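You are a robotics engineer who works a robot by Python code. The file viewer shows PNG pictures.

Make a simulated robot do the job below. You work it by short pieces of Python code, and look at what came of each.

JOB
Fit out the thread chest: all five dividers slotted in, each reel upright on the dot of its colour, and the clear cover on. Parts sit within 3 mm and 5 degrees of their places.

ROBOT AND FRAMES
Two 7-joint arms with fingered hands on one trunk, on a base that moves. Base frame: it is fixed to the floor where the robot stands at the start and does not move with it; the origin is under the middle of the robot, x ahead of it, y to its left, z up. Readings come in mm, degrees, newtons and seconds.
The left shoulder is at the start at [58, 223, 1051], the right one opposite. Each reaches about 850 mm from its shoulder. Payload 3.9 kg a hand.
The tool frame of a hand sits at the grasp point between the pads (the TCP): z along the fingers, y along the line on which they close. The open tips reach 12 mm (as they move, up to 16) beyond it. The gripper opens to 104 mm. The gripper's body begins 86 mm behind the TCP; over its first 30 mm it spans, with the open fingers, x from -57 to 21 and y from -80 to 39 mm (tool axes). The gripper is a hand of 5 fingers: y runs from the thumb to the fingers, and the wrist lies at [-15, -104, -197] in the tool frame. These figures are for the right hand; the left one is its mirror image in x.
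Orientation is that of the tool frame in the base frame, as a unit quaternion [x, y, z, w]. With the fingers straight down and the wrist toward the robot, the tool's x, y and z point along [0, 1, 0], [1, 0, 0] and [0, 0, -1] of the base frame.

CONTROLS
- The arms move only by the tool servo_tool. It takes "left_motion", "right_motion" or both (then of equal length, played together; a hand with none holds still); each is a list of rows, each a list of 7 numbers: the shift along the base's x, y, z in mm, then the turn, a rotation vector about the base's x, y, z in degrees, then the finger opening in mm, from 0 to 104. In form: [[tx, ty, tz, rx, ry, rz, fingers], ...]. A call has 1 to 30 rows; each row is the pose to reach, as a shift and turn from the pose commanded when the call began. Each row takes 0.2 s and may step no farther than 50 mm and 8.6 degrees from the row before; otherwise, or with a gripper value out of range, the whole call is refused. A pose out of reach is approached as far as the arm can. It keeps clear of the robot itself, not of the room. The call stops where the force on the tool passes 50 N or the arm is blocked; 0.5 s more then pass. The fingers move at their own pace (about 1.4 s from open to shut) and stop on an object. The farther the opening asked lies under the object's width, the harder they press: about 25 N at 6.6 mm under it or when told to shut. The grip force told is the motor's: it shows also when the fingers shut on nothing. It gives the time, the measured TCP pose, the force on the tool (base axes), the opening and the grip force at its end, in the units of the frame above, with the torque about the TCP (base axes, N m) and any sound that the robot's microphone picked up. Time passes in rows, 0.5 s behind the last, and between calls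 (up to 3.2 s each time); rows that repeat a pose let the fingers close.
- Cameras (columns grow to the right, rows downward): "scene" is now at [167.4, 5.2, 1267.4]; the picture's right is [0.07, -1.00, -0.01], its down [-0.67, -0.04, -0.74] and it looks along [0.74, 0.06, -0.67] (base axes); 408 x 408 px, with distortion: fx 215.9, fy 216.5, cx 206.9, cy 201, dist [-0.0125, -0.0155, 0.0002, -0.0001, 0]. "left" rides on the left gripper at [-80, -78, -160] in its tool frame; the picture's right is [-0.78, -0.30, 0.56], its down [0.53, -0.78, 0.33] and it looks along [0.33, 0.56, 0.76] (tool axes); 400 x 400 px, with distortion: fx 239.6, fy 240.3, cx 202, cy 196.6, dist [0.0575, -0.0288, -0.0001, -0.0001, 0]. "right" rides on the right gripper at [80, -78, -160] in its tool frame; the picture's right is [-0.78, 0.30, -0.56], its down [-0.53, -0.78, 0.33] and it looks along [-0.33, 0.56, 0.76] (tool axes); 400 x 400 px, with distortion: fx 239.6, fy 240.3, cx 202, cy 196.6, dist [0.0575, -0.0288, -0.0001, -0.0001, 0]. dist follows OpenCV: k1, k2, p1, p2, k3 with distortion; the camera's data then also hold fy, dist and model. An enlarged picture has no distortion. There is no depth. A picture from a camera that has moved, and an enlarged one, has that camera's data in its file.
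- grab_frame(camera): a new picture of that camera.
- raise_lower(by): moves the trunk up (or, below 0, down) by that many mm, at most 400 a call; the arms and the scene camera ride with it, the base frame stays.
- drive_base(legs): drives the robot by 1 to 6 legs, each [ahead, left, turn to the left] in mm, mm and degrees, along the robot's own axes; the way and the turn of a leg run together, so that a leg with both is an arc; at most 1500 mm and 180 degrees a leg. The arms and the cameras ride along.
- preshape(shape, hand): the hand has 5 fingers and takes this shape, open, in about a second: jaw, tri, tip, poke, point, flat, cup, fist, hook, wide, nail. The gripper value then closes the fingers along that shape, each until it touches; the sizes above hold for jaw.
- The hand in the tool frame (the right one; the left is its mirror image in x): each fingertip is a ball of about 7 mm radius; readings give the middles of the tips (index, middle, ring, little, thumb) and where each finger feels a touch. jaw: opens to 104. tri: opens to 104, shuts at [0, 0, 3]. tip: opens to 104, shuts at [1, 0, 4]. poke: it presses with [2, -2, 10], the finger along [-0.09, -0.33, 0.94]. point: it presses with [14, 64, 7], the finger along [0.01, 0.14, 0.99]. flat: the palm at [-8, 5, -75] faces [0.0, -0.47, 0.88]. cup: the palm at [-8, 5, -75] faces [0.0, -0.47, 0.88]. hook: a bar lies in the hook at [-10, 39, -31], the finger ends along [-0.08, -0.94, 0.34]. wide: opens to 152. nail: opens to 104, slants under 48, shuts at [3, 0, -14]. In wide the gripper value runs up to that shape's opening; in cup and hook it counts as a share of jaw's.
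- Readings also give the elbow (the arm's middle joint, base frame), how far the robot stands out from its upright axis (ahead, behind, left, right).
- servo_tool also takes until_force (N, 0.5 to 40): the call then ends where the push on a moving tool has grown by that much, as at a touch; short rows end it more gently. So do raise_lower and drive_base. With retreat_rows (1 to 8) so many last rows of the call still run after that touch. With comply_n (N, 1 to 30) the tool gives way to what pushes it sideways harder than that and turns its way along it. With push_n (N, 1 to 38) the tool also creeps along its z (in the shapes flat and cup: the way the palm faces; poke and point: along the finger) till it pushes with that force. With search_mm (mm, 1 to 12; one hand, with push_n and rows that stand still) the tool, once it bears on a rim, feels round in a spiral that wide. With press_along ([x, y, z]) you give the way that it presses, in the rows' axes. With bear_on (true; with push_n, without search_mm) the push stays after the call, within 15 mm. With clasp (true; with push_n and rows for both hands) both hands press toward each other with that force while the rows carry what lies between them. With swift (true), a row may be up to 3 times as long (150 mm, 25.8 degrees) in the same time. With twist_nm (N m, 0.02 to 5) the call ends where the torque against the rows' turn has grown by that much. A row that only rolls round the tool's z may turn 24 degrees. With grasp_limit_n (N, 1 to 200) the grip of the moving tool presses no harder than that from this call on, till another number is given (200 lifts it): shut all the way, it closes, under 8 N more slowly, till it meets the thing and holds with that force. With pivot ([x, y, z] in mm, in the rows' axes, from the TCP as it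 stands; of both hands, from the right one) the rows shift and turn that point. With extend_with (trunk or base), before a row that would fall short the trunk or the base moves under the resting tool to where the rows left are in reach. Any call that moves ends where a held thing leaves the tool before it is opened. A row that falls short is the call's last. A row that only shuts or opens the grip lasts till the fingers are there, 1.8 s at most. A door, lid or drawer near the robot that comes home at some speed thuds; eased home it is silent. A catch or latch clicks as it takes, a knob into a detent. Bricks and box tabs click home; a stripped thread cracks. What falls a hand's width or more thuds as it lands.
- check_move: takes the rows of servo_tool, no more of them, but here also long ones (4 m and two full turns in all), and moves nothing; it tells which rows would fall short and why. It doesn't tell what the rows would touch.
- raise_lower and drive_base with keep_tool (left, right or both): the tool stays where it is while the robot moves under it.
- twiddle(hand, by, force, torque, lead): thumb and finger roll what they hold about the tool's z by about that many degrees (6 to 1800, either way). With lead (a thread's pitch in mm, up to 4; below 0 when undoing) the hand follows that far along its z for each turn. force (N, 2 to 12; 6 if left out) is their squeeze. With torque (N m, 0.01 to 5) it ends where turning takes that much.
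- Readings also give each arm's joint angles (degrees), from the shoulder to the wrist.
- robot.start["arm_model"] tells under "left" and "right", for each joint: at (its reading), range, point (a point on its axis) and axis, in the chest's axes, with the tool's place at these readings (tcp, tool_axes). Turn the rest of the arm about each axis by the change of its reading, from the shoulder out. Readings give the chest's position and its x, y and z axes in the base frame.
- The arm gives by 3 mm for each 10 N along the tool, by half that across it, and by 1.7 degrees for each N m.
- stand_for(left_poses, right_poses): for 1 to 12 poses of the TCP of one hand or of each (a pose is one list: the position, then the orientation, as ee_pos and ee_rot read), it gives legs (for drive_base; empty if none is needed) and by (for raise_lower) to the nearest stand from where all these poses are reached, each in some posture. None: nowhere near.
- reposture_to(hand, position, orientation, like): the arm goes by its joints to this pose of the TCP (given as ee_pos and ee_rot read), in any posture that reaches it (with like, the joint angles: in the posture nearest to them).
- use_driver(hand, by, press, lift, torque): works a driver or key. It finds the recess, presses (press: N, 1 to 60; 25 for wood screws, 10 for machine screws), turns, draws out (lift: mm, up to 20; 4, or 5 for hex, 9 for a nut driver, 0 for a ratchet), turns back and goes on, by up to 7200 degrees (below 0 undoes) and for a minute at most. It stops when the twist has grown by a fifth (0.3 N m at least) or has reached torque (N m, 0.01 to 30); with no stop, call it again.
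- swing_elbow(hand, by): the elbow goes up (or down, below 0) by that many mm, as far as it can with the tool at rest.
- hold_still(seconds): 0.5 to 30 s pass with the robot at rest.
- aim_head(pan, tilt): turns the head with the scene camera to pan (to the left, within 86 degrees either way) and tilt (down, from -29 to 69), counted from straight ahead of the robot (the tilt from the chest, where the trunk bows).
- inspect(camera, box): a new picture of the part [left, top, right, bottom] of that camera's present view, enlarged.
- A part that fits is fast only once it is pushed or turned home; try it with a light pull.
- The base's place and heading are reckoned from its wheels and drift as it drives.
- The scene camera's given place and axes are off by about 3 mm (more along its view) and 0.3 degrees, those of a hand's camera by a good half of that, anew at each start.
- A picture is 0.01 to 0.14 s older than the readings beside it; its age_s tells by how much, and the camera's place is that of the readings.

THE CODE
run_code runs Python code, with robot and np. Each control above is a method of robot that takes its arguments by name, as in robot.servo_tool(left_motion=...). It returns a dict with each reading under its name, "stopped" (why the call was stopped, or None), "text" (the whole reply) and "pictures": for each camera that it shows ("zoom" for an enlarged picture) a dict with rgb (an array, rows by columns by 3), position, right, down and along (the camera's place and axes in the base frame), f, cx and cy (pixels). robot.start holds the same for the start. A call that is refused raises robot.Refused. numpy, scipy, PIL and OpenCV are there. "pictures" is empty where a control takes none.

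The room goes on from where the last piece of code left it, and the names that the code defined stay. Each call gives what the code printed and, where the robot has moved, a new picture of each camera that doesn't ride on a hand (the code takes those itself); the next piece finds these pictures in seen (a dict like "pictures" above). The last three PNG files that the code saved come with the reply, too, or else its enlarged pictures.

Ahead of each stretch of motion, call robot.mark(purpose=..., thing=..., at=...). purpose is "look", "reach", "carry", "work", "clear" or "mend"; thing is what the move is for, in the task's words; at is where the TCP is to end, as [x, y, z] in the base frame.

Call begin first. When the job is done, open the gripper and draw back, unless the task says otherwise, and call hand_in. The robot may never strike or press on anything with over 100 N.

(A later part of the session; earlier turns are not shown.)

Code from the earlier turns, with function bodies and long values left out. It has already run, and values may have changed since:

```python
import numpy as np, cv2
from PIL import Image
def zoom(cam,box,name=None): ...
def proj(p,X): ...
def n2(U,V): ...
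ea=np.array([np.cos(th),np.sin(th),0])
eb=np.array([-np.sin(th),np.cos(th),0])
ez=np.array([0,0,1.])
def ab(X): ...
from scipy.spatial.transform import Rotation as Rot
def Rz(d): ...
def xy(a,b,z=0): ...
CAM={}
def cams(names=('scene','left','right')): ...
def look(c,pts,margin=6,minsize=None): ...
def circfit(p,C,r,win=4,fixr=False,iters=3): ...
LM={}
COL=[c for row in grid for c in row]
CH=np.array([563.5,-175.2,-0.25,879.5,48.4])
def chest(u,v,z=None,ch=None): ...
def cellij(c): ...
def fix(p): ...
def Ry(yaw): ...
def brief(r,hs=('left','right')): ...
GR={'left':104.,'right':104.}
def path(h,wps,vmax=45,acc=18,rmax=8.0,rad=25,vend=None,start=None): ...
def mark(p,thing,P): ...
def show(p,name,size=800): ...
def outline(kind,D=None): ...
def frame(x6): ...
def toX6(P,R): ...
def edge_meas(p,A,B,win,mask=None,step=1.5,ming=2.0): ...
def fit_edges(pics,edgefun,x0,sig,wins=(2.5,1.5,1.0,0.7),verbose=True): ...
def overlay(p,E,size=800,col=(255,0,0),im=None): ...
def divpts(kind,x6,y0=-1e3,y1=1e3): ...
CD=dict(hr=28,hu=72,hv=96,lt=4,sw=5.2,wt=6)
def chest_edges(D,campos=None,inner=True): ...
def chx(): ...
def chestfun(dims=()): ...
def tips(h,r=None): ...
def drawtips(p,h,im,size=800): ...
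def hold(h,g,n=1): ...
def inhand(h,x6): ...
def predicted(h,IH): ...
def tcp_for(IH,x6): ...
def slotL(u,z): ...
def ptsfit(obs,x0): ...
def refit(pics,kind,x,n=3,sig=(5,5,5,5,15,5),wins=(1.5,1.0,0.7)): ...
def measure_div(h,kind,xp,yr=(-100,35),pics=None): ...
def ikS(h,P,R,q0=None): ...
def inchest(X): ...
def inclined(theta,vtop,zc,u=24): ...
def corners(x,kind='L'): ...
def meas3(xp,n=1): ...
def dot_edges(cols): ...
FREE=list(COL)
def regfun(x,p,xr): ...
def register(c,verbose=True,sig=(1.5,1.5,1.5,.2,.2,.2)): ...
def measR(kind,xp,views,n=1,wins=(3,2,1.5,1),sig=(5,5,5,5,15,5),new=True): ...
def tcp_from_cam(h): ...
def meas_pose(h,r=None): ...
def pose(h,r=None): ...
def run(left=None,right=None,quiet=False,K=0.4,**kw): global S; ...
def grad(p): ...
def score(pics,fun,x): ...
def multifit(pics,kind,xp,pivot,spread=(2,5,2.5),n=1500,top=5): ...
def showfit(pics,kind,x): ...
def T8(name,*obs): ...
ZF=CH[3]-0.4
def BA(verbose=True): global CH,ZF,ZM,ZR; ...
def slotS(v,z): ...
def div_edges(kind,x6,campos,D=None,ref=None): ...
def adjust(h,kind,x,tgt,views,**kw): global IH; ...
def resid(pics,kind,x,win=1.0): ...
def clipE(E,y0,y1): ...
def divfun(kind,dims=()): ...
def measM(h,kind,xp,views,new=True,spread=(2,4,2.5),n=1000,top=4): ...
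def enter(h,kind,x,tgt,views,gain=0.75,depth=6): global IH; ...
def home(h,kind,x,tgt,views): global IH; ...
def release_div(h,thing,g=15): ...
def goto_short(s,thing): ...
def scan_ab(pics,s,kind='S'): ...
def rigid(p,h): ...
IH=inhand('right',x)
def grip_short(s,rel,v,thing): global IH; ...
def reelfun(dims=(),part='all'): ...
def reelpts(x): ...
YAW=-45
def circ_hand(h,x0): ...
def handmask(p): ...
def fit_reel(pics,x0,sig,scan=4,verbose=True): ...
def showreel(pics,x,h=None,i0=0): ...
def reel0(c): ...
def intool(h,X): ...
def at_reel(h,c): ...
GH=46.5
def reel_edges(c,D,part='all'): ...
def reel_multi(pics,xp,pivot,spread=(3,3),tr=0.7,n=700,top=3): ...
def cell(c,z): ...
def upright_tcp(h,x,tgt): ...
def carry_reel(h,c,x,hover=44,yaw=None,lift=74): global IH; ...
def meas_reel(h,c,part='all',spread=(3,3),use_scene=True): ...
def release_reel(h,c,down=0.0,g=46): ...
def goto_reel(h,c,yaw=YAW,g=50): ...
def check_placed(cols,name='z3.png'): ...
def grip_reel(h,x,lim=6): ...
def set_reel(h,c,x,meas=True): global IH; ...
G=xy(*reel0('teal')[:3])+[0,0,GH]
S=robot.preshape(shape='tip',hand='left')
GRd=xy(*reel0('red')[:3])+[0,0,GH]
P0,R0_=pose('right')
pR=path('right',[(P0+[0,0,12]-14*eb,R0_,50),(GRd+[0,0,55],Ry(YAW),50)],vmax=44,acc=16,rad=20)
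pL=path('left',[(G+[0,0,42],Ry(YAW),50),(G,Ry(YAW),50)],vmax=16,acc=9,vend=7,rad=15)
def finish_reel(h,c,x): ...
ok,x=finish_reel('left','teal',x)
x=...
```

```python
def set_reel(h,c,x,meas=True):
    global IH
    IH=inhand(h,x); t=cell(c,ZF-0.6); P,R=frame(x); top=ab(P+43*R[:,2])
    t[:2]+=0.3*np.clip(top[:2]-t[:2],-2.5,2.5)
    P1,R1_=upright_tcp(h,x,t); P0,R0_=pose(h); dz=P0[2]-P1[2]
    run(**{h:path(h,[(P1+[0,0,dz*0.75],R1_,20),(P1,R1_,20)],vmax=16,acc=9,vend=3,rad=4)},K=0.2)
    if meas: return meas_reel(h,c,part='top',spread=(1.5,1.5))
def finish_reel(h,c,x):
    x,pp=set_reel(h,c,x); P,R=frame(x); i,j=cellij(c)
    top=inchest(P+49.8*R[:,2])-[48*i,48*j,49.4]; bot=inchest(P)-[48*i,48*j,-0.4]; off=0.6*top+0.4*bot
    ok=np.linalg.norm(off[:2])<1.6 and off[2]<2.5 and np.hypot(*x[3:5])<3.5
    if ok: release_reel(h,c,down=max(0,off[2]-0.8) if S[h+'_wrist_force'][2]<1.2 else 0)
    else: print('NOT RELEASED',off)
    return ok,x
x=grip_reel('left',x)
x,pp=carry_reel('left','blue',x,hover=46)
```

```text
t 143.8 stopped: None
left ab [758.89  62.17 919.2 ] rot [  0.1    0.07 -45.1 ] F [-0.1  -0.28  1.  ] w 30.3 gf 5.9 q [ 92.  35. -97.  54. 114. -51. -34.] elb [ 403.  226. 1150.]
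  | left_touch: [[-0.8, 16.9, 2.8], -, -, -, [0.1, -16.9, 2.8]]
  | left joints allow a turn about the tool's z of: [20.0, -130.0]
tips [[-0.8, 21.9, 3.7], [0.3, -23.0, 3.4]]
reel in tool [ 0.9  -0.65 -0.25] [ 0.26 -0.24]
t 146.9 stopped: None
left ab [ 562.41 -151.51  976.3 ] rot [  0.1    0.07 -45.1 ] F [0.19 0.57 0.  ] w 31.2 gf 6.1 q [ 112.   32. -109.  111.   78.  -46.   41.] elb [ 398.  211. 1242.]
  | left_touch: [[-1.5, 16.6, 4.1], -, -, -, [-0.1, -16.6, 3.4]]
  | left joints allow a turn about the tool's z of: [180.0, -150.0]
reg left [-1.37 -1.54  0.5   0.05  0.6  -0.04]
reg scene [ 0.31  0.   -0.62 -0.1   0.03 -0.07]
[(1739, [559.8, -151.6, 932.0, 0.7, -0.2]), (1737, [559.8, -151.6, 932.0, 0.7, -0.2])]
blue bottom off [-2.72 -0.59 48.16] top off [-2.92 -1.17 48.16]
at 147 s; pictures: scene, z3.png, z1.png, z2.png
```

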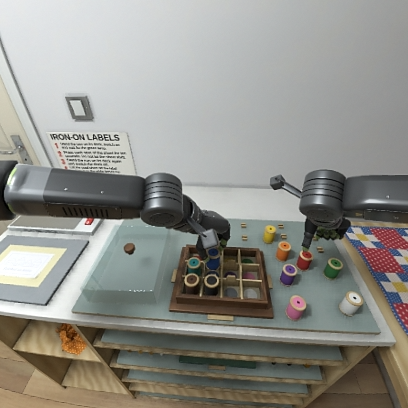

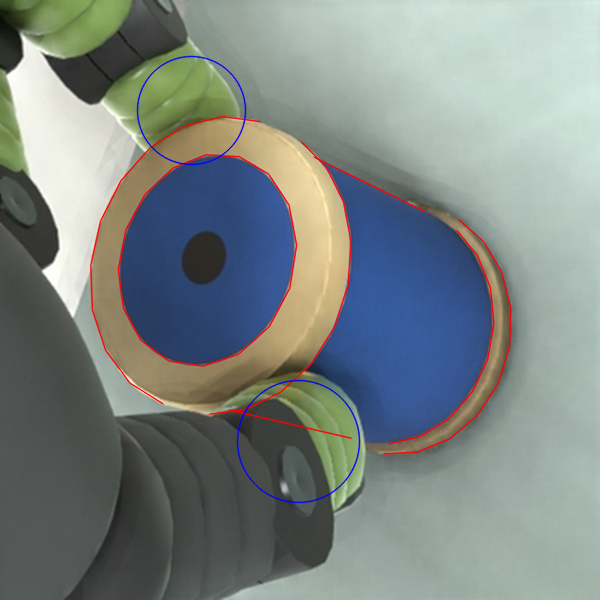

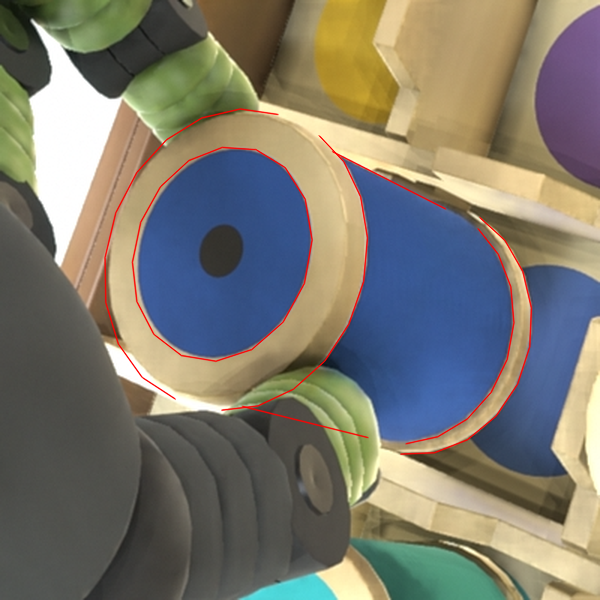

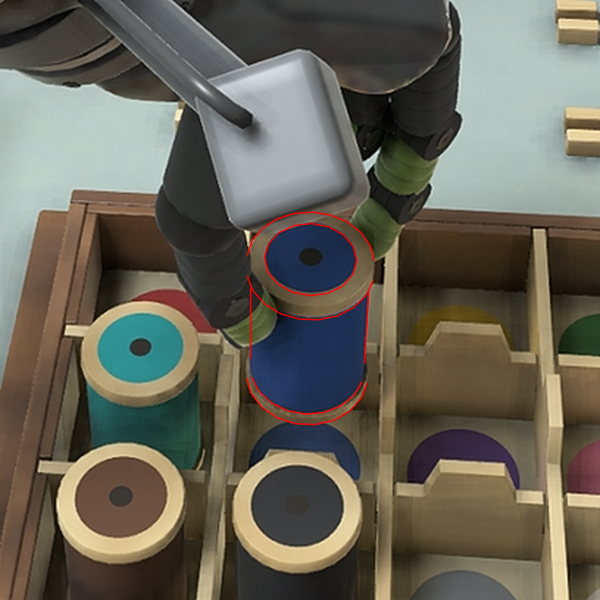

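```python
from matplotlib.path import Path as MPath
```

```text
Traceback (most recent call last):
  File "code82", line 2, in <module>
    from matplotlib.path import Path as MPath
ModuleNotFoundError: No module named 'matplotlib'
at 147 s; pictures: none, as the robot has not moved
```

```python
def height(u,v):
    H=np.zeros_like(u); au,av=np.abs(u),np.abs(v)
    H=np.where(((au>72)|(av>96))&(au<82)&(av<106),27.0,H)
    tab=lambda s:np.clip(28+(13-np.abs(s))*3,28,40)-0.6
    H=np.where((np.abs(au-24)<2)&(av<99),np.maximum(H,tab(av-24)),H)
    H=np.where(((np.abs(av-48)<2)|(av<2))&(au<75),np.maximum(H,tab(u)),H)
    for c in COL:
        if c not in FREE: i,j=cellij(c); H=np.where(np.hypot(u-48*i,v-48*j)<19,51,H)
    return H
HM={}
poly=np.array([(0,455),(125,375),(210,298),(295,298),(395,355),(465,395),(480,470),(480,610),(360,645),(245,585),(130,740),(115,800),(0,800)])/2
for h,pl_ in (('left',poly),('right',poly*[-1,1]+[403,0])):
    m=np.zeros((400,400),np.uint8); cv2.fillPoly(m,[pl_.round().astype(np.int32)],1); HM[h]=m
HELD=[None]
def occl_mask(p,c):
    raw=fix(CAM[c]); cp=inchest(p['position'])
    def m(X,uv):
        Q=inchest(X); d=cp-Q; d/=np.linalg.norm(d,axis=1)[:,None]
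        t=np.arange(2.5,110,1.0); T=Q[:,None,:]+d[:,None,:]*t[None,:,None]
        ok=~(T[...,2]<height(T[...,0],T[...,1])).any(1)
        if HELD[0] is not None:
            b=inchest(xy(*HELD[0][:3])); t=np.arange(0,220,2.0); T=Q[:,None,:]+d[:,None,:]*t[None,:,None]
            ok&=~((np.hypot(T[...,0]-b[0],T[...,1]-b[1])<21)&(T[...,2]>b[2]-3)&(T[...,2]<b[2]+53)).any(1)
        if c in HM:
            r=np.clip(proj(raw,X).round().astype(int),0,399); ok&=HM[c][r[:,1],r[:,0]]==0
        return ok
    return m
def extra_edges(cp):
    E=[]
    for sg in(1,-1):
        E+=[([sg*75.9,-99,27.5],[sg*75.9,99,27.5]),([-75,sg*99.9,27.5],[75,sg*99.9,27.5])]
    return np.array(E,float)
def regfun(x,p,xr):
    P,R=frame(x); Pr,Rr=frame(xr); E=chest_edges(CD,Rr.T@(p['position']-Pr))
    L=np.linalg.norm(E[:,1]-E[:,0],axis=1); E=E[(L>5)&((E[:,0,2]==E[:,1,2]))]
    return np.concatenate([E,dot_edges(FREE)] if FREE else [E])@R.T+P
def register(c,verbose=True,sig=(1.2,1.2,1.2,.1,.1,.1)):
    ps=[]
    for u in (-1,1):
        for v in (-1,1):
            z=look(c,[chest(u*85,v*108,912),chest(0,v*108,912),chest(u*85,0,885),chest(0,0,885)],2)
            if z is not None: z=fix(z); z['mask']=occl_mask(z,c); ps.append(z)
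    x0=chx()+(np.array([0.35,0.05,-0.55,-0.08,0.04,-0.04]) if c=='scene' else 0)
    x=fit_edges(ps,regfun,x0,sig if c!='scene' else (.3,.3,.3,.03,.03,.03),wins=(2,1.3,0.8,0.6),verbose=False)
    if verbose: print('reg',c,x-chx())
    Pf,Rf=frame(x); Pn,Rn=frame(chx()); Q=Rn@Rf.T
    def f(p):
        p=fix(p); p.update(position=Pn+Q@(p['position']-Pf),right=Q@p['right'],down=Q@p['down'],along=Q@p['along']); return p
    f.ps=ps; f.x=x
    return f
def meas_reel(h,c,part='all',spread=(3,3),use_scene=True,new=True):
    xp=predicted(h,IH); P,R=frame(xp); xp[3:]=toX6(P,Rot.align_vectors([R[:,2]],[ez])[0].as_matrix()@Rz(18.7))[3:]; xp[5]=0
    if new: cams()
    pics=[]; HELD[0]=xp
    for cam in ((h,'scene') if use_scene else (h,)):
        f=register(cam); z=f(look(cam,reelpts(xp),4)); z['part']=part; pics.append(z)
        if cam==h: globals()['FREG']=f
    HELD[0]=None
    x=reel_multi(pics,xp,pose(h)[0]-[0,0,3.5],spread,tr=1.0)
    showreel(pics,x); P,R=frame(x); i,j=cellij(c)
    print(c,'bottom off',inchest(P)-[48*i,48*j,-0.4],'top off',inchest(P+49.8*R[:,2])-[48*i,48*j,49.4])
    return x,pics
x,pp=meas_reel('left','blue',new=False)
z=FREG(CAM['left']); Image.fromarray(overlay(z,regfun(chx(),z,chx()),col=(0,255,255))).save('z3.png')
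```

```text
reg left [-1.37 -0.18  3.21  0.03  0.07 -0.04]
reg scene [ 0.41  0.01 -0.75 -0.08  0.03 -0.04]
[(1373, [558.7, -153.3, 932.5, -1.2, 1.1]), (1337, [559.1, -151.5, 932.6, 0.9, 0.6])]
blue bottom off [-3.81 -2.3  48.65] top off [-2.85 -1.29 48.64]
at 147 s; pictures: z1.png, z2.png, z3.png
```

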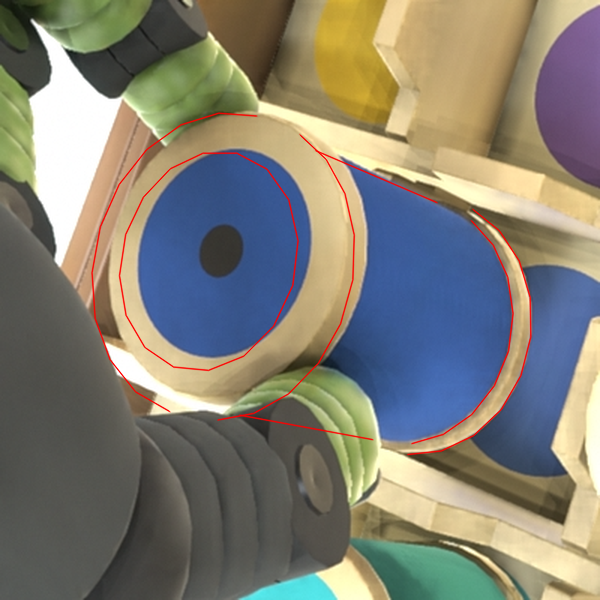

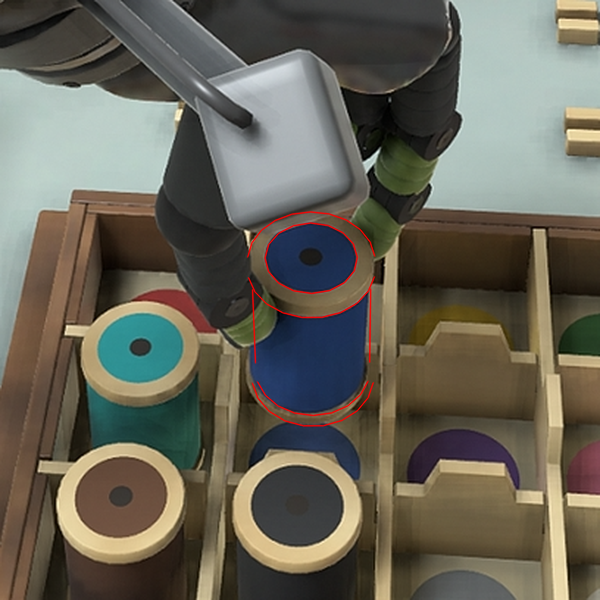

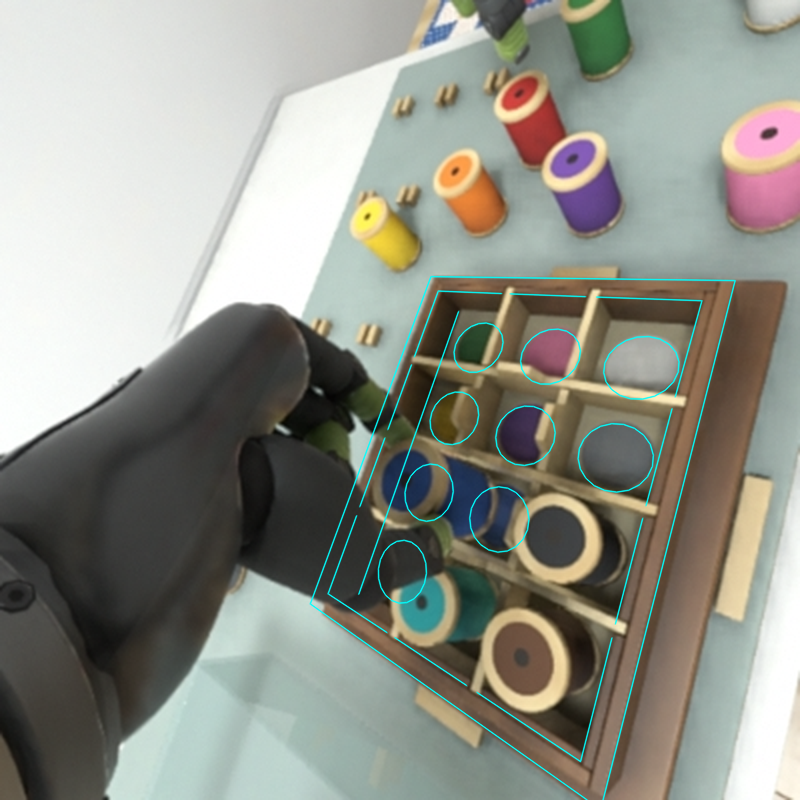

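```python
ZT=CH[3]+49.95; PLACED={}; MOVED={'brown','black','teal','blue'}
def check_placed(cols=None,name='z3.png',new=True):
    if new: cams(('scene',))
    f=register('scene',verbose=False); out={}
    for c in cols or [c for c in COL if c not in FREE]:
        X=xy(*cell(c,ZT)[:3]); z=f(look('scene',[X+[20,20,0],X-[20,20,0]],2)); r=circfit(z,X,12.45,win=3,fixr=True)
        if r and r[2]>=50: out[c]=np.round(inchest(r[0])-inchest(X),1)[:2].tolist(); PLACED[c]=r[0]
    print(out)
    if name: show(look('scene',[chest(-85,110,935),chest(85,-110,935),chest(-85,-110,884),chest(85,110,935)],2),name,600)
def circ_edges(C,r,n=16):
    an=np.linspace(0,2*np.pi,n+1); k=r/np.cos(np.pi/n*0.8); P=C+np.c_[k*np.cos(an),k*np.sin(an),0*an]; return np.array(list(zip(P[:-1],P[1:])))
_reg_edges=register
def register(c,verbose=True,sig=(1.2,1.2,1.2,.1,.1,.1)):
    if c=='scene': return _reg_edges(c,verbose)
    L=[(LM['d_'+k],17.0,20) for k in FREE]+[(PLACED[k],12.45,14) for k in PLACED]+[(LM['r_'+k],12.45,14) for k in COL if k not in MOVED]
    ps=[]
    for C,r,n in L:
        uv=proj(CAM[c],C)[0]
        if (C-CAM[c]['position'])@CAM[c]['along']<60 or uv.min()<10 or uv.max()>390 or np.linalg.norm(C-CAM[c]['position'])>420: continue
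        z=look(c,[C+[r+5,0,0],C-[r+5,0,0],C+[0,r+5,0],C-[0,r+5,0]],2); z=fix(z); mk=occl_mask(z,c)
        z['mask']=(lambda mk,up:(lambda X,uv:mk(X+[0,0,up],uv)))(mk,0 if r>15 else 2)
        z['E']=inchest(circ_edges(C,r,n)); E=circ_edges(C,r,n)
        if z['mask'](E.mean(1),None).sum()>=5: ps.append(z)
    fun=lambda x,p,xr:p['E']@frame(x)[1].T+frame(x)[0]
    x=fit_edges(ps,fun,chx(),sig,wins=(3,2,1.3,0.8,0.6),verbose=False) if len(ps)>=2 else chx()
    if verbose: print('reg',c,len(ps),x-chx())
    Pf,Rf=frame(x); Pn,Rn=frame(chx()); Q=Rn@Rf.T
    def f(p):
        p=fix(p); p.update(position=Pn+Q@(p['position']-Pf),right=Q@p['right'],down=Q@p['down'],along=Q@p['along']); return p
    f.ps=ps; f.x=x
    return f
check_placed(name=None,new=False)
x,pp=meas_reel('left','blue',new=False)
z=FREG(zoom('left',[150,120,400,370])|{'cam':'left'}); Image.fromarray(overlay(z,regfun(chx(),z,chx()),col=(0,255,255))).save('z3.png')
```

```text
{'teal': [1.6, 0.2], 'brown': [0.3, -0.7], 'black': [1.0, -0.3]}
reg left 13 [-1.48 -2.07  0.12 -0.03  0.1  -0.05]
reg scene [ 0.41  0.01 -0.74 -0.08  0.03 -0.04]
[(1892, [561.5, -151.3, 929.5, 0.8, 0.9]), (1892, [561.5, -151.3, 929.5, 0.8, 0.9])]
blue bottom off [-0.99 -0.33 45.68] top off [-0.23 -1.03 45.67]
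at 147 s; pictures: z1.png, z2.png, z3.png
```

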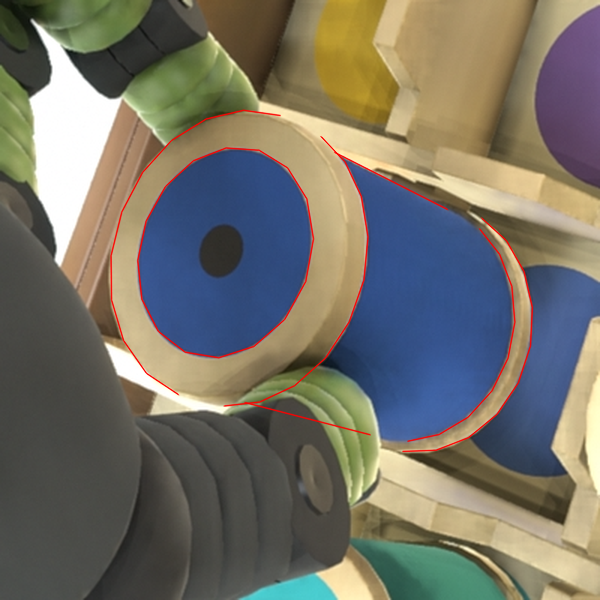

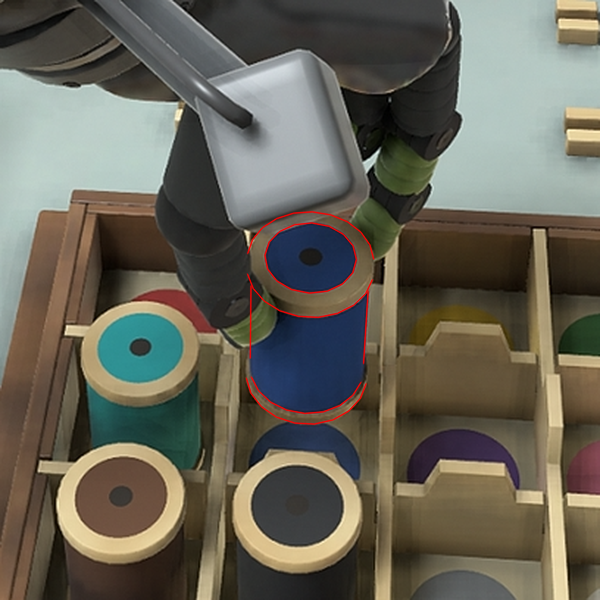

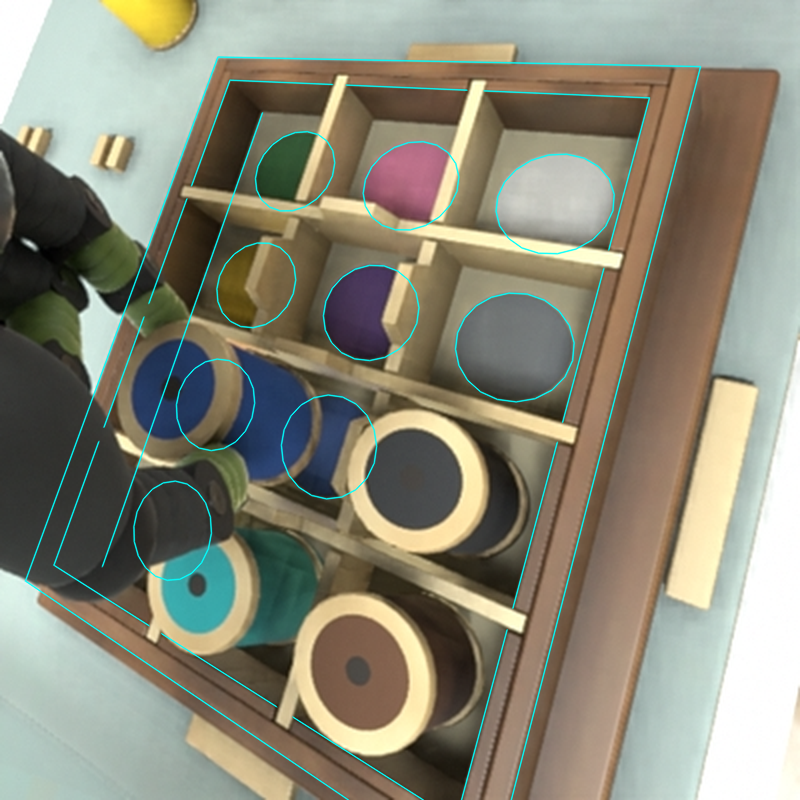

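```python
def goto_reel(h,c,yaw=YAW,g=50):
    G=xy(*reel0(c)[:3])+[0,0,GH]; P0,R0_=pose(h); mark('reach',c+' reel',G)
    d=G-P0; d[2]=0; d/=np.linalg.norm(d)
    run(**{h:path(h,[(P0+[0,0,10]+12*d,R0_,g),(G+[0,0,48],Ry(yaw),g),(G,Ry(yaw),g)],vmax=44,acc=18,vend=7,rad=22)})
    MOVED.add(c)
    return at_reel(h,c)
ok,x=finish_reel('left','blue',x)
if ok: x=goto_reel('left','grey'); check_placed()
```

```text
t 148.2 stopped: None
left ab [ 561.3 -152.3  931.2] rot [ -0.26  -1.05 -45.1 ] F [0.16 0.47 0.9 ] w 30.8 gf 6.1 q [ 107.   32. -112.  111.   68.  -42.   47.] elb [ 406.  212. 1217.]
  | left_touch: [[-0.7, 17.1, 4.6], -, -, -, [-1.9, -17.7, 3.0]]
  | left joints allow a turn about the tool's z of: [190.0, -140.0]
reg left 12 [-0.03 -0.57 -0.24  0.1   0.01  0.01]
reg scene [ 0.4   0.07 -0.7  -0.07  0.02 -0.04]
[(956, [562.7, -153.5, 884.9, -0.8, -1.2]), (945, [563.3, -153.7, 884.5, -1.0, -1.6])]
blue bottom off [ 0.17 -2.47  1.1 ] top off [-0.88 -1.75  1.08]
NOT RELEASED [-0.46 -2.04  1.09]
at 148 s; pictures: scene, z1.png, z2.png
```

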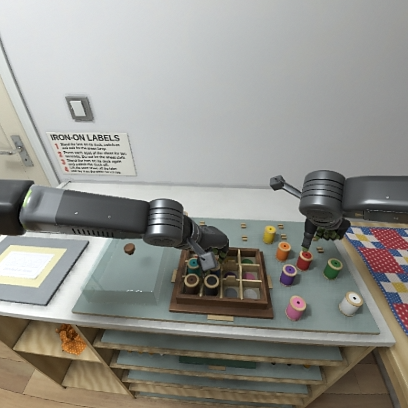

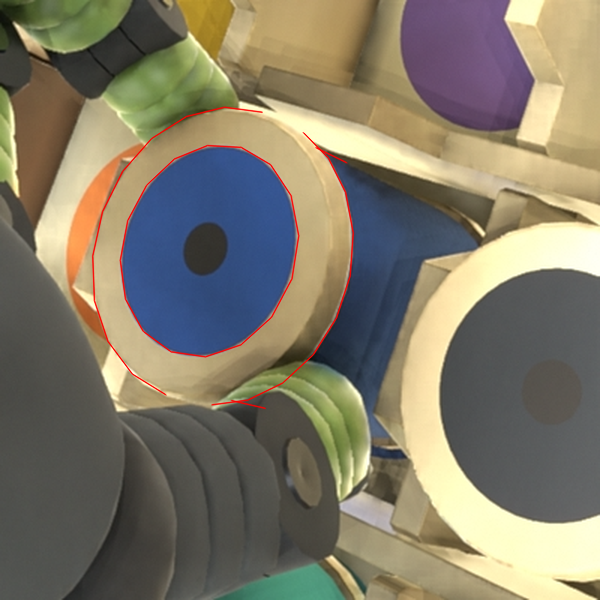

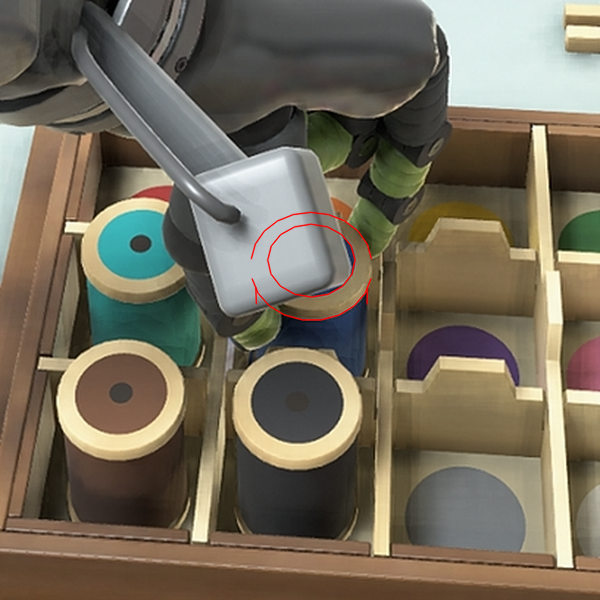

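```python
def nudge(h,c,x):
    global IH
    P,R=frame(x); i,j=cellij(c); off=inchest(P+30*R[:,2])-[48*i,48*j,29.6]
    IH=inhand(h,x); P0,R0_=pose(h); d=-(off[0]*ea+off[1]*eb)*0.9
    run(**{h:[(P0+0.6*d+[0,0,1.2],R0_,20),(P0+d+[0,0,0.8],R0_,20),(P0+d-[0,0,max(0,off[2]-0.9)],R0_,20)]},K=0.1)
    return meas_reel(h,c,part='top',spread=(1.5,1.5))
x,pp=nudge('left','blue',x)
```

```text
t 149.1 stopped: None
left ab [ 563.18 -150.19  931.4 ] rot [ -0.26  -1.05 -45.1 ] F [-0.6  -0.53  2.4 ] w 30.3 gf 6.3 q [ 107.   32. -112.  111.   68.  -42.   46.] elb [ 404.  211. 1218.]
  | left_touch: [[-0.9, 16.6, 4.0], -, -, -, [-0.5, -17.0, 2.8]]
  | left joints allow a turn about the tool's z of: [190.0, -140.0]
reg left 12 [-0.34 -0.24  0.86  0.08  0.12 -0.07]
reg scene [ 0.5   0.05 -0.69 -0.07  0.02 -0.04]
[(984, [563.7, -150.6, 884.8, -0.5, -1.2]), (984, [563.7, -150.6, 884.8, -0.5, -1.2])]
blue bottom off [1.24 0.36 0.95] top off [0.18 0.78 0.94]
at 149 s; pictures: scene, z1.png, z2.png
```

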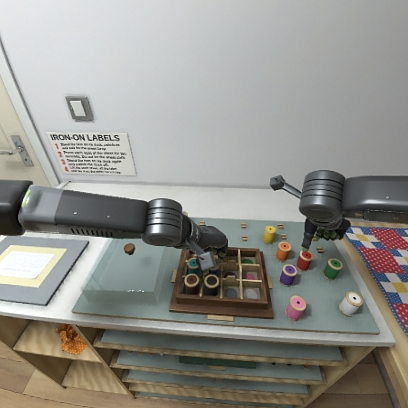

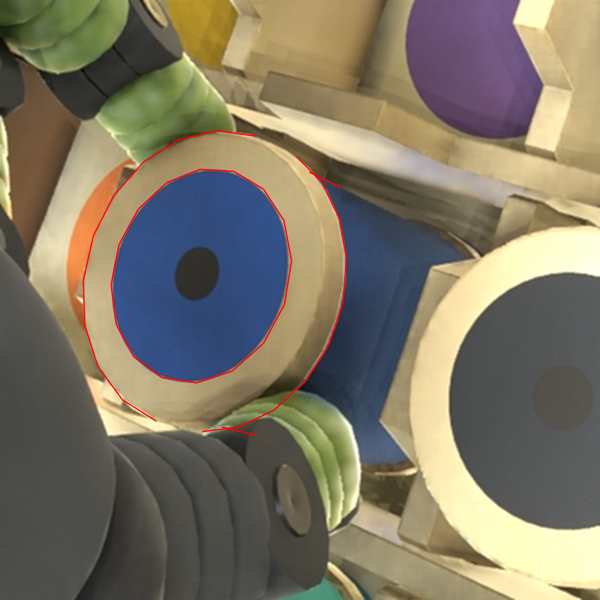

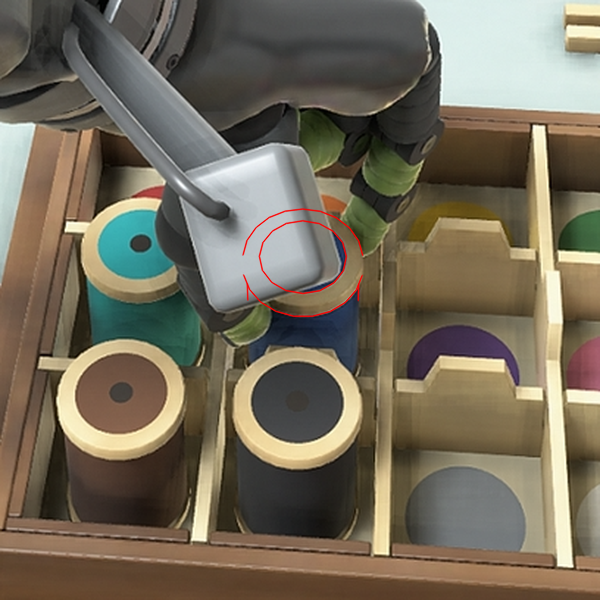

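```python
release_reel('left','blue')
x=goto_reel('left','grey'); check_placed(name='z0.png')
x=grip_reel('left',x)
x,pp=carry_reel('left','grey',x,hover=46)
```

```text
t 153.7 stopped: None
left ab [772.95 -36.65 918.4 ] rot [ -0.26  -0.04 -45.1 ] F [ 0.63 -0.32  0.1 ] w 48.5 gf 0.2 q [ 93.  24. -99.  51. 111. -48. -25.] elb [ 431.  170. 1155.]
  | left joints allow a turn about the tool's z of: [20.0, -110.0]
fit [770.33 -36.77 873.29   0.    -0.     0.  ] n [142] inl 0.93 med 0.09
reel in tool [-0.89 -1.28 -1.16] tips [[0.9, 32.7, 3.8], [0.0, -32.8, 2.9]]
{'teal': [1.6, 0.2], 'blue': [0.4, 1.0], 'brown': [0.4, -0.5], 'black': [1.1, -0.2]}
t 155.0 stopped: None
left ab [771.37 -36.96 919.  ] rot [ -0.26  -0.04 -45.1 ] F [ 0.54 -0.29  0.  ] w 33.2 gf 6.3 q [  93.   24. -100.   52.  110.  -48.  -24.] elb [ 430.  170. 1157.]
  | left_touch: [[0.2, 16.8, 3.7], -, -, -, [-0.5, -16.4, 2.0]]
  | left joints allow a turn about the tool's z of: [20.0, -120.0]
tips [[-1.0, 21.4, 4.2], [0.1, -23.0, 1.7]]
reel in tool [ 0.14 -0.66 -1.32] [0.03 0.19]
t 158.4 stopped: None
left ab [ 514.16 -198.63  975.6 ] rot [ -0.26  -0.04 -45.1 ] F [-0.25 -0.13 -0.3 ] w 32.1 gf 6.3 q [ 114.   25. -111.  117.   70.  -47.   58.] elb [ 412.  174. 1267.]
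  | left_touch: [[0.4, 16.3, 3.9], -, -, -, [-0.8, -17.1, 3.4]]
  | left joints allow a turn about the tool's z of: [170.0, -120.0]
reg left 11 [-0.39 -0.63 -0.14  0.01  0.01  0.06]
reg scene [ 0.38  0.02 -0.55 -0.06  0.02 -0.04]
[(1421, [513.9, -200.4, 930.2, -0.4, -0.2]), (1421, [513.9, -200.4, 930.2, -0.4, -0.2])]
grey bottom off [-0.67 -1.34 46.32] top off [-0.87 -1.   46.32]
at 158 s; pictures: scene, z3.png, z1.png, z2.png
```

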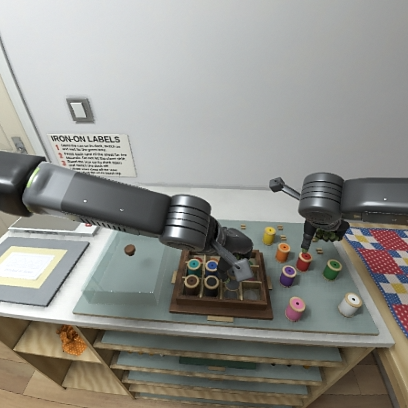

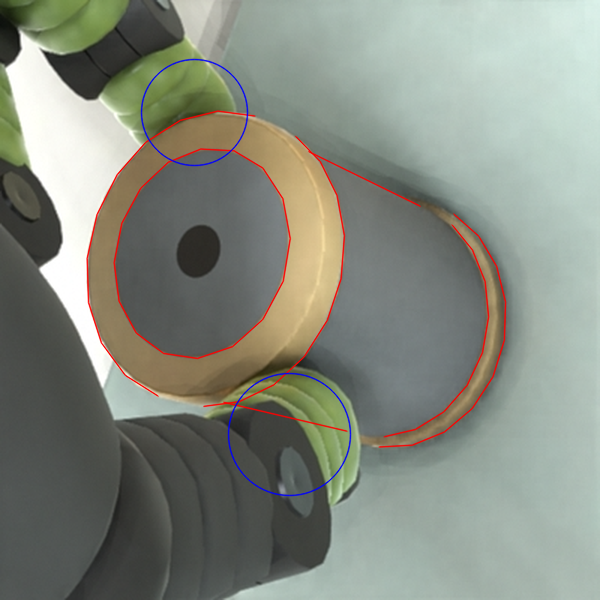

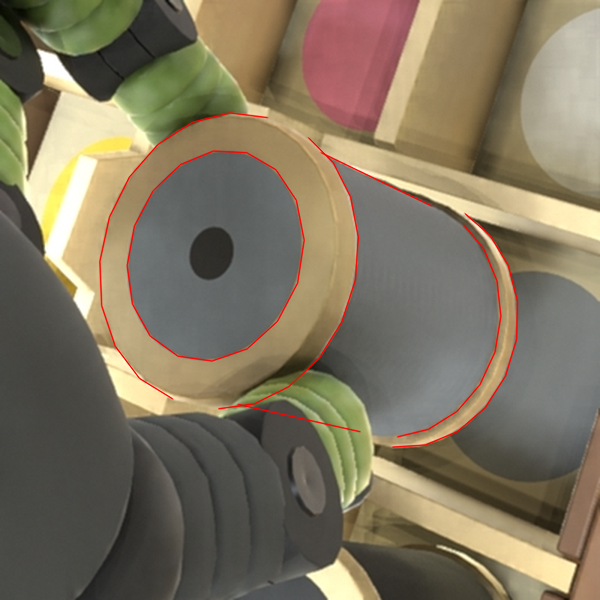

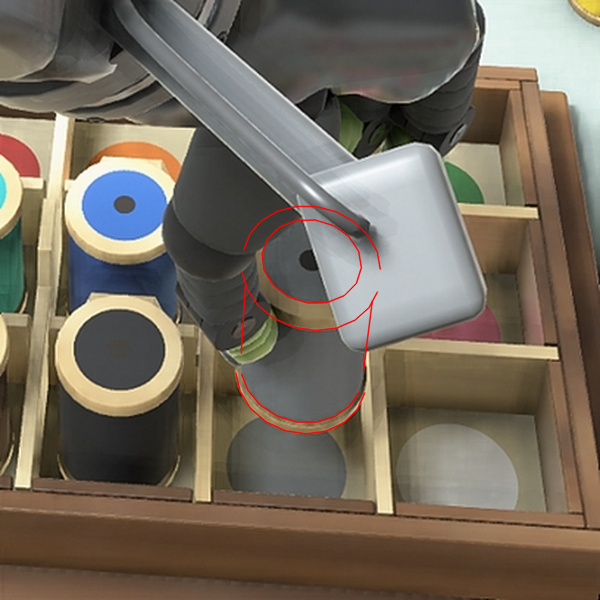

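```python
ok,x=finish_reel('left','grey',x)
if ok:
    G=xy(*reel0('red')[:3])+[0,0,GH]; mark('reach','red reel',G); P0,R0_=pose('left')
    pL=path('left',[(P0+[0,0,15]+14*eb,R0_,50),(xy(590,195,1025),Ry(0),60)],vmax=45,acc=18,rad=20)
    pR=path('right',[(G,Ry(YAW),50)],vmax=9,acc=6,vend=5)
    print(len(pL),len(pR)); run(left=pL,right=pR); MOVED.add('red')
    x=at_reel('right','red'); check_placed()
```

```text
t 159.8 stopped: None
left ab [ 515.29 -200.28  929.9 ] rot [  0.36   0.11 -45.1 ] F [ 0.63 -0.32  2.8 ] w 32.1 gf 6.1 q [ 108.   24. -113.  116.   61.  -46.   62.] elb [ 420.  166. 1232.]
  | left_touch: [[-0.3, 17.8, 4.3], -, -, -, [-1.3, -17.8, 2.1]]
  | left joints allow a turn about the tool's z of: [20.0, -120.0]
reg left 8 [-0.3  -1.8  -0.65  0.06  0.02  0.  ]
reg scene [ 0.51  0.07 -0.67 -0.08  0.03 -0.03]
[(827, [514.1, -198.4, 885.9, 0.0, -0.1]), (826, [514.0, -198.4, 886.0, 0.0, -0.1])]
grey bottom off [-0.51  0.67  2.09] top off [-0.59  0.67  2.09]
11 7
t 165.0 stopped: None
left ab [ 590.17  194.66 1023.6 ] rot [-0.11  0.35 -0.06] F [-0.06 -0.19  0.4 ] w 58.0 gf 0.1 q [ 127.   73. -119.  108.   79.  -61.   38.] elb [ 220.  358. 1213.]
right ab [ 621.84 -403.26  919.7 ] rot [  0.1    0.07 -44.94] F [ 0.19  0.25 -0.3 ] w 49.0 gf 0.1 q [ 111.   38. -121.  105. -116.   82.  -63.] elb [ 388. -578. 1228.]
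  | left joints allow a turn about the tool's z of: [180.0, -160.0]
  | right joints allow a turn about the tool's z of: [270.0, -80.0]
fit [ 620.67 -404.6   872.91   -0.     -0.     -0.  ] n [142] inl 0.96 med 0.08
reel in tool [-0.88  0.25 -0.26] tips [[-0.1, 32.3, 4.3], [-1.1, -32.2, 2.7]]
{'teal': [1.7, 0.2], 'blue': [0.3, 1.0], 'brown': [0.4, -0.5], 'black': [1.1, -0.3], 'grey': [0.6, 0.4]}
at 165 s; pictures: scene, z2.png, z1.png, z3.png
```

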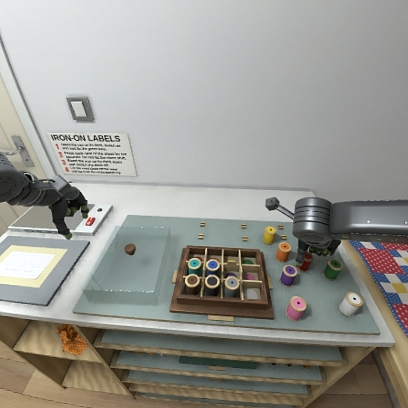

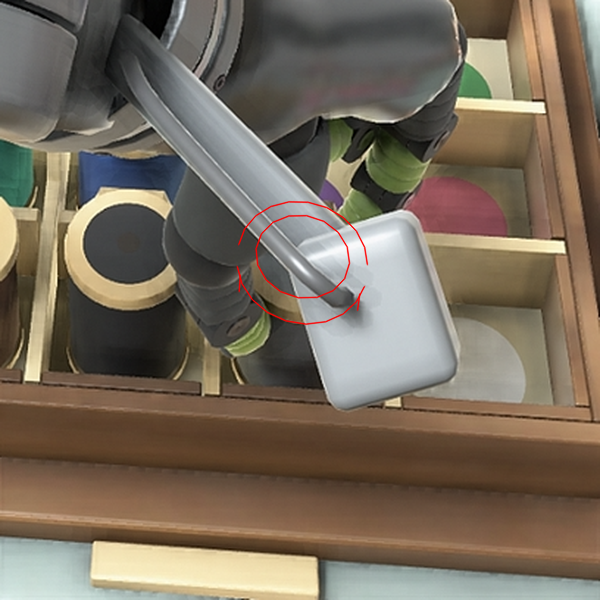

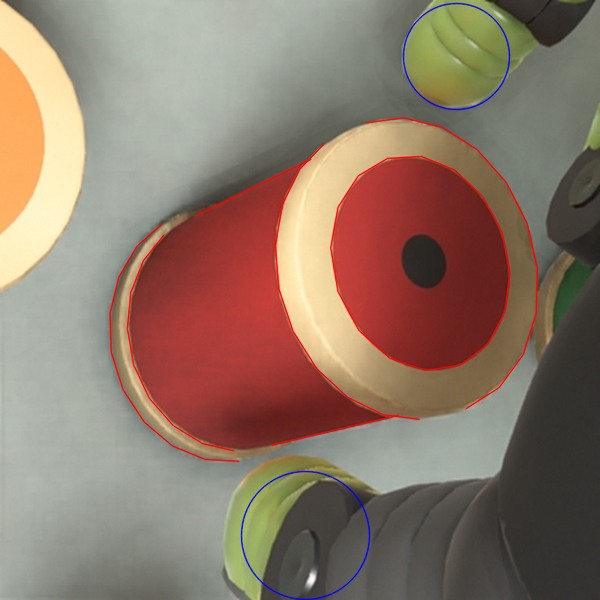

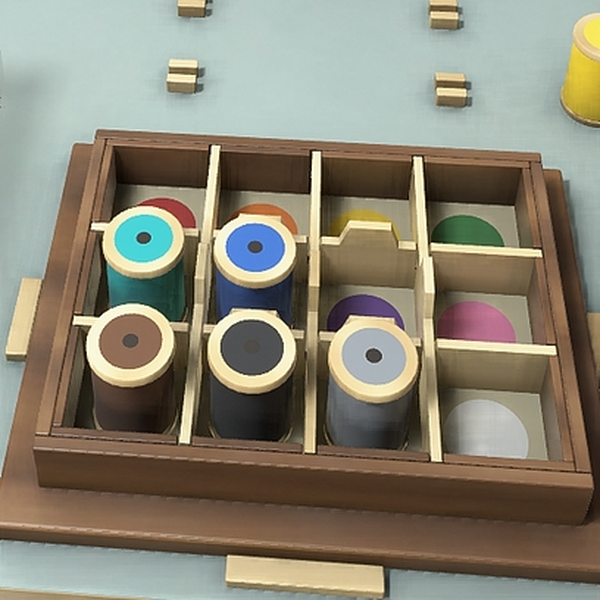

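```python
def set_reel(h,c,x,meas=True):
    global IH
    IH=inhand(h,x); t=cell(c,ZF-0.4); P,R=frame(x); top=ab(P+43*R[:,2])
    t[:2]+=0.2*np.clip(top[:2]-t[:2],-2.5,2.5)
    P1,R1_=upright_tcp(h,x,t); P0,R0_=pose(h); dz=P0[2]-P1[2]
    run(**{h:path(h,[(P1+[0,0,dz*0.75],R1_,20),(P1,R1_,20)],vmax=16,acc=9,vend=3,rad=4)},K=0.2)
    if meas: return meas_reel(h,c,part='top',spread=(1,1),use_scene=False)
x=grip_reel('right',x)
x,pp=carry_reel('right','red',x,hover=46)
```

```text
t 166.5 stopped: None
right ab [ 619.94 -403.56  919.  ] rot [  0.1    0.07 -45.1 ] F [ 0.22 -0.6   0.9 ] w 31.5 gf 6.2 q [ 111.   38. -121.  106. -116.   82.  -63.] elb [ 387. -583. 1230.]
  | right_touch: [[0.3, 17.2, 3.8], -, -, -, [0.2, -17.2, 2.2]]
  | right joints allow a turn about the tool's z of: [270.0, -80.0]
tips [[-0.1, 22.2, 4.1], [-0.3, -23.0, 2.8]]
reel in tool [ 1.14  0.06 -0.59] [ 0.18 -0.07]
t 170.1 stopped: None
right ab [ 610.64 -103.23  974.6 ] rot [  0.1    0.07 -44.94] F [-0.22  0.29 -0.4 ] w 31.4 gf 5.1 q [ 103.   -7. -100.   73. -108.  103.  -58.] elb [ 444. -332. 1207.]
  | right_touch: [[1.1, 16.5, 3.7], -, -, -, [0.9, -17.5, 3.8]]
  | right joints allow a turn about the tool's z of: [40.0, -100.0]
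reg right 5 [-0.67  0.5  -0.32  0.02 -0.01  0.01]
reg scene [ 0.54 -0.04 -0.78 -0.08  0.02 -0.03]
[(1979, [610.3, -102.8, 928.4, 0.7, 0.0]), (1979, [610.3, -102.8, 928.4, 0.7, 0.0])]
red bottom off [-0.12  0.1  44.54] top off [-0.12 -0.48 44.54]
at 170 s; pictures: scene, z3.png, z1.png, z2.png
```

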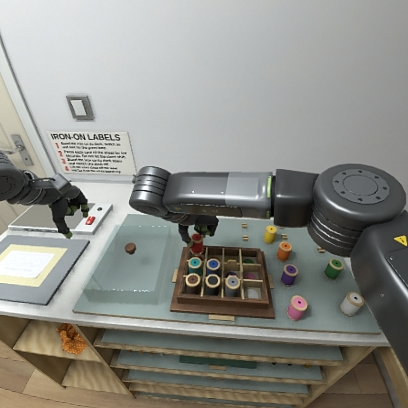

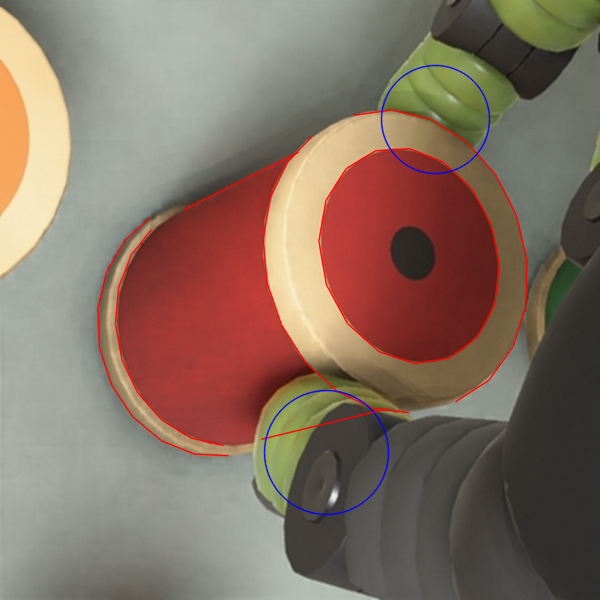

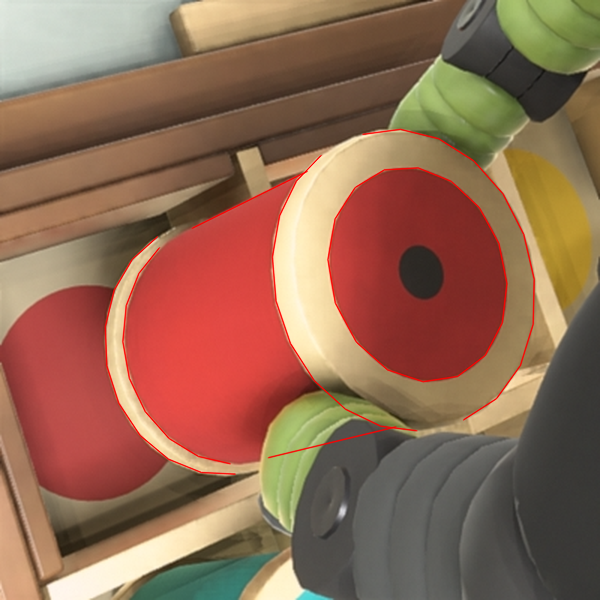

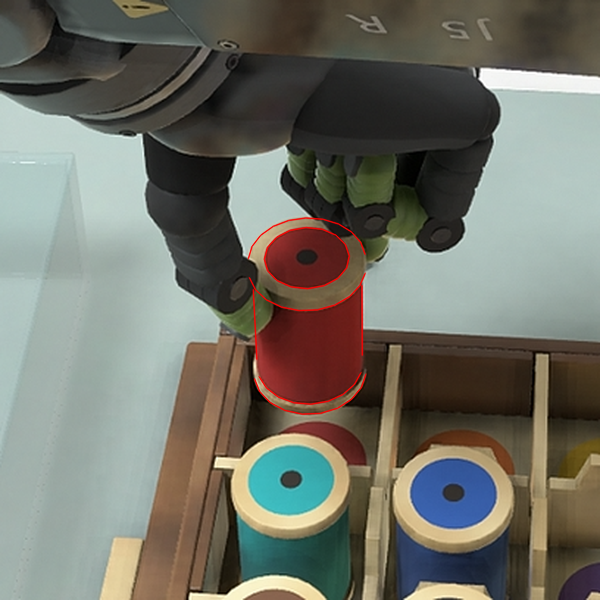

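```python
def cycle(h,c,x,nxt):
    ok,x=finish_reel(h,c,x)
    if not ok: return False,x
    x=goto_reel(h,nxt); check_placed(name='z0.png')
    x=grip_reel(h,x)
    x,pp=carry_reel(h,nxt,x,hover=46)
    Image.open('z0.png').save('z3.png')
    return True,x
ok,x=cycle('right','red',x,'orange')
```

```text
t 171.6 stopped: None
right ab [ 609.97 -103.95  930.  ] rot [ -0.31  -0.37 -45.2 ] F [-0.04 -1.04  0.2 ] w 31.6 gf 5.8 q [  94.   -7.  -98.   72. -118.  104.  -58.] elb [ 449. -334. 1166.]
  | right_touch: [[1.2, 17.0, 3.7], -, -, -, [1.3, -16.8, 2.9]]
  | right joints allow a turn about the tool's z of: [40.0, -100.0]
reg right 3 [-0.05  0.21 -0.09  0.01  0.02 -0.02]
[(620, [611.2, -102.0, 885.8, 0.0, -0.2]), (620, [611.2, -102.0, 885.8, 0.0, -0.2])]
red bottom off [0.75 0.98 1.98] top off [0.58 0.95 1.98]
t 176.3 stopped: None
right ab [ 648.93 -351.3   918.6 ] rot [ -0.36  -0.11 -44.94] F [0.44 0.06 0.  ] w 49.2 gf 0.1 q [  98.   32. -104.   96. -122.   92.  -68.] elb [ 418. -546. 1178.]
  | right joints allow a turn about the tool's z of: [260.0, -80.0]
fit [ 649.58 -350.6   872.59   -0.     -0.     -0.  ] n [142] inl 0.99 med 0.05
reel in tool [ 0.83 -0.38 -0.38] tips [[0.0, 30.8, 4.1], [0.3, -33.0, 2.5]]
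{'red': [0.5, -0.3], 'teal': [1.7, 0.2], 'blue': [0.3, 0.9], 'brown': [0.4, -0.6], 'black': [1.1, -0.2], 'grey': [0.6, 0.4]}
t 178.1 stopped: None
right ab [ 649.66 -350.7   918.8 ] rot [ -0.36  -0.11 -44.94] F [-0.6  -0.22 -0.3 ] w 31.5 gf 6.2 q [  98.   31. -104.   96. -122.   92.  -68.] elb [ 417. -547. 1180.]
  | right_touch: [[-0.9, 16.4, 3.5], -, -, -, [0.3, -16.4, 3.3]]
  | right joints allow a turn about the tool's z of: [260.0, -80.0]
tips [[0.1, 21.1, 4.4], [-0.1, -23.2, 2.9]]
reel in tool [ 0.17 -0.63 -0.31] [ 0.37 -0.19]
t 180.6 stopped: None
right ab [ 612.32 -149.72  977.1 ] rot [ -0.36  -0.11 -44.94] F [ 0.88 -0.51 -1.5 ] w 31.5 gf 6.0 q [ 104.    1. -100.   82. -109.  103.  -57.] elb [ 447. -382. 1215.]
  | right_touch: [[0.2, 17.6, 3.8], -, -, -, [0.0, -15.9, 3.2]]
  | right joints allow a turn about the tool's z of: [70.0, -100.0]
reg right 6 [ 1.13 -0.27 -0.04 -0.08 -0.09 -0.05]
reg scene [ 0.48  0.05 -0.72 -0.09  0.02 -0.04]
[(1776, [611.0, -151.5, 929.2, 0.7, 0.0]), (1776, [611.0, -151.5, 929.2, 0.7, 0.1])]
orange bottom off [ 0.46 -0.61 45.38] top off [ 0.5  -1.21 45.37]
at 181 s; pictures: scene, z1.png, z2.png, z3.png
```

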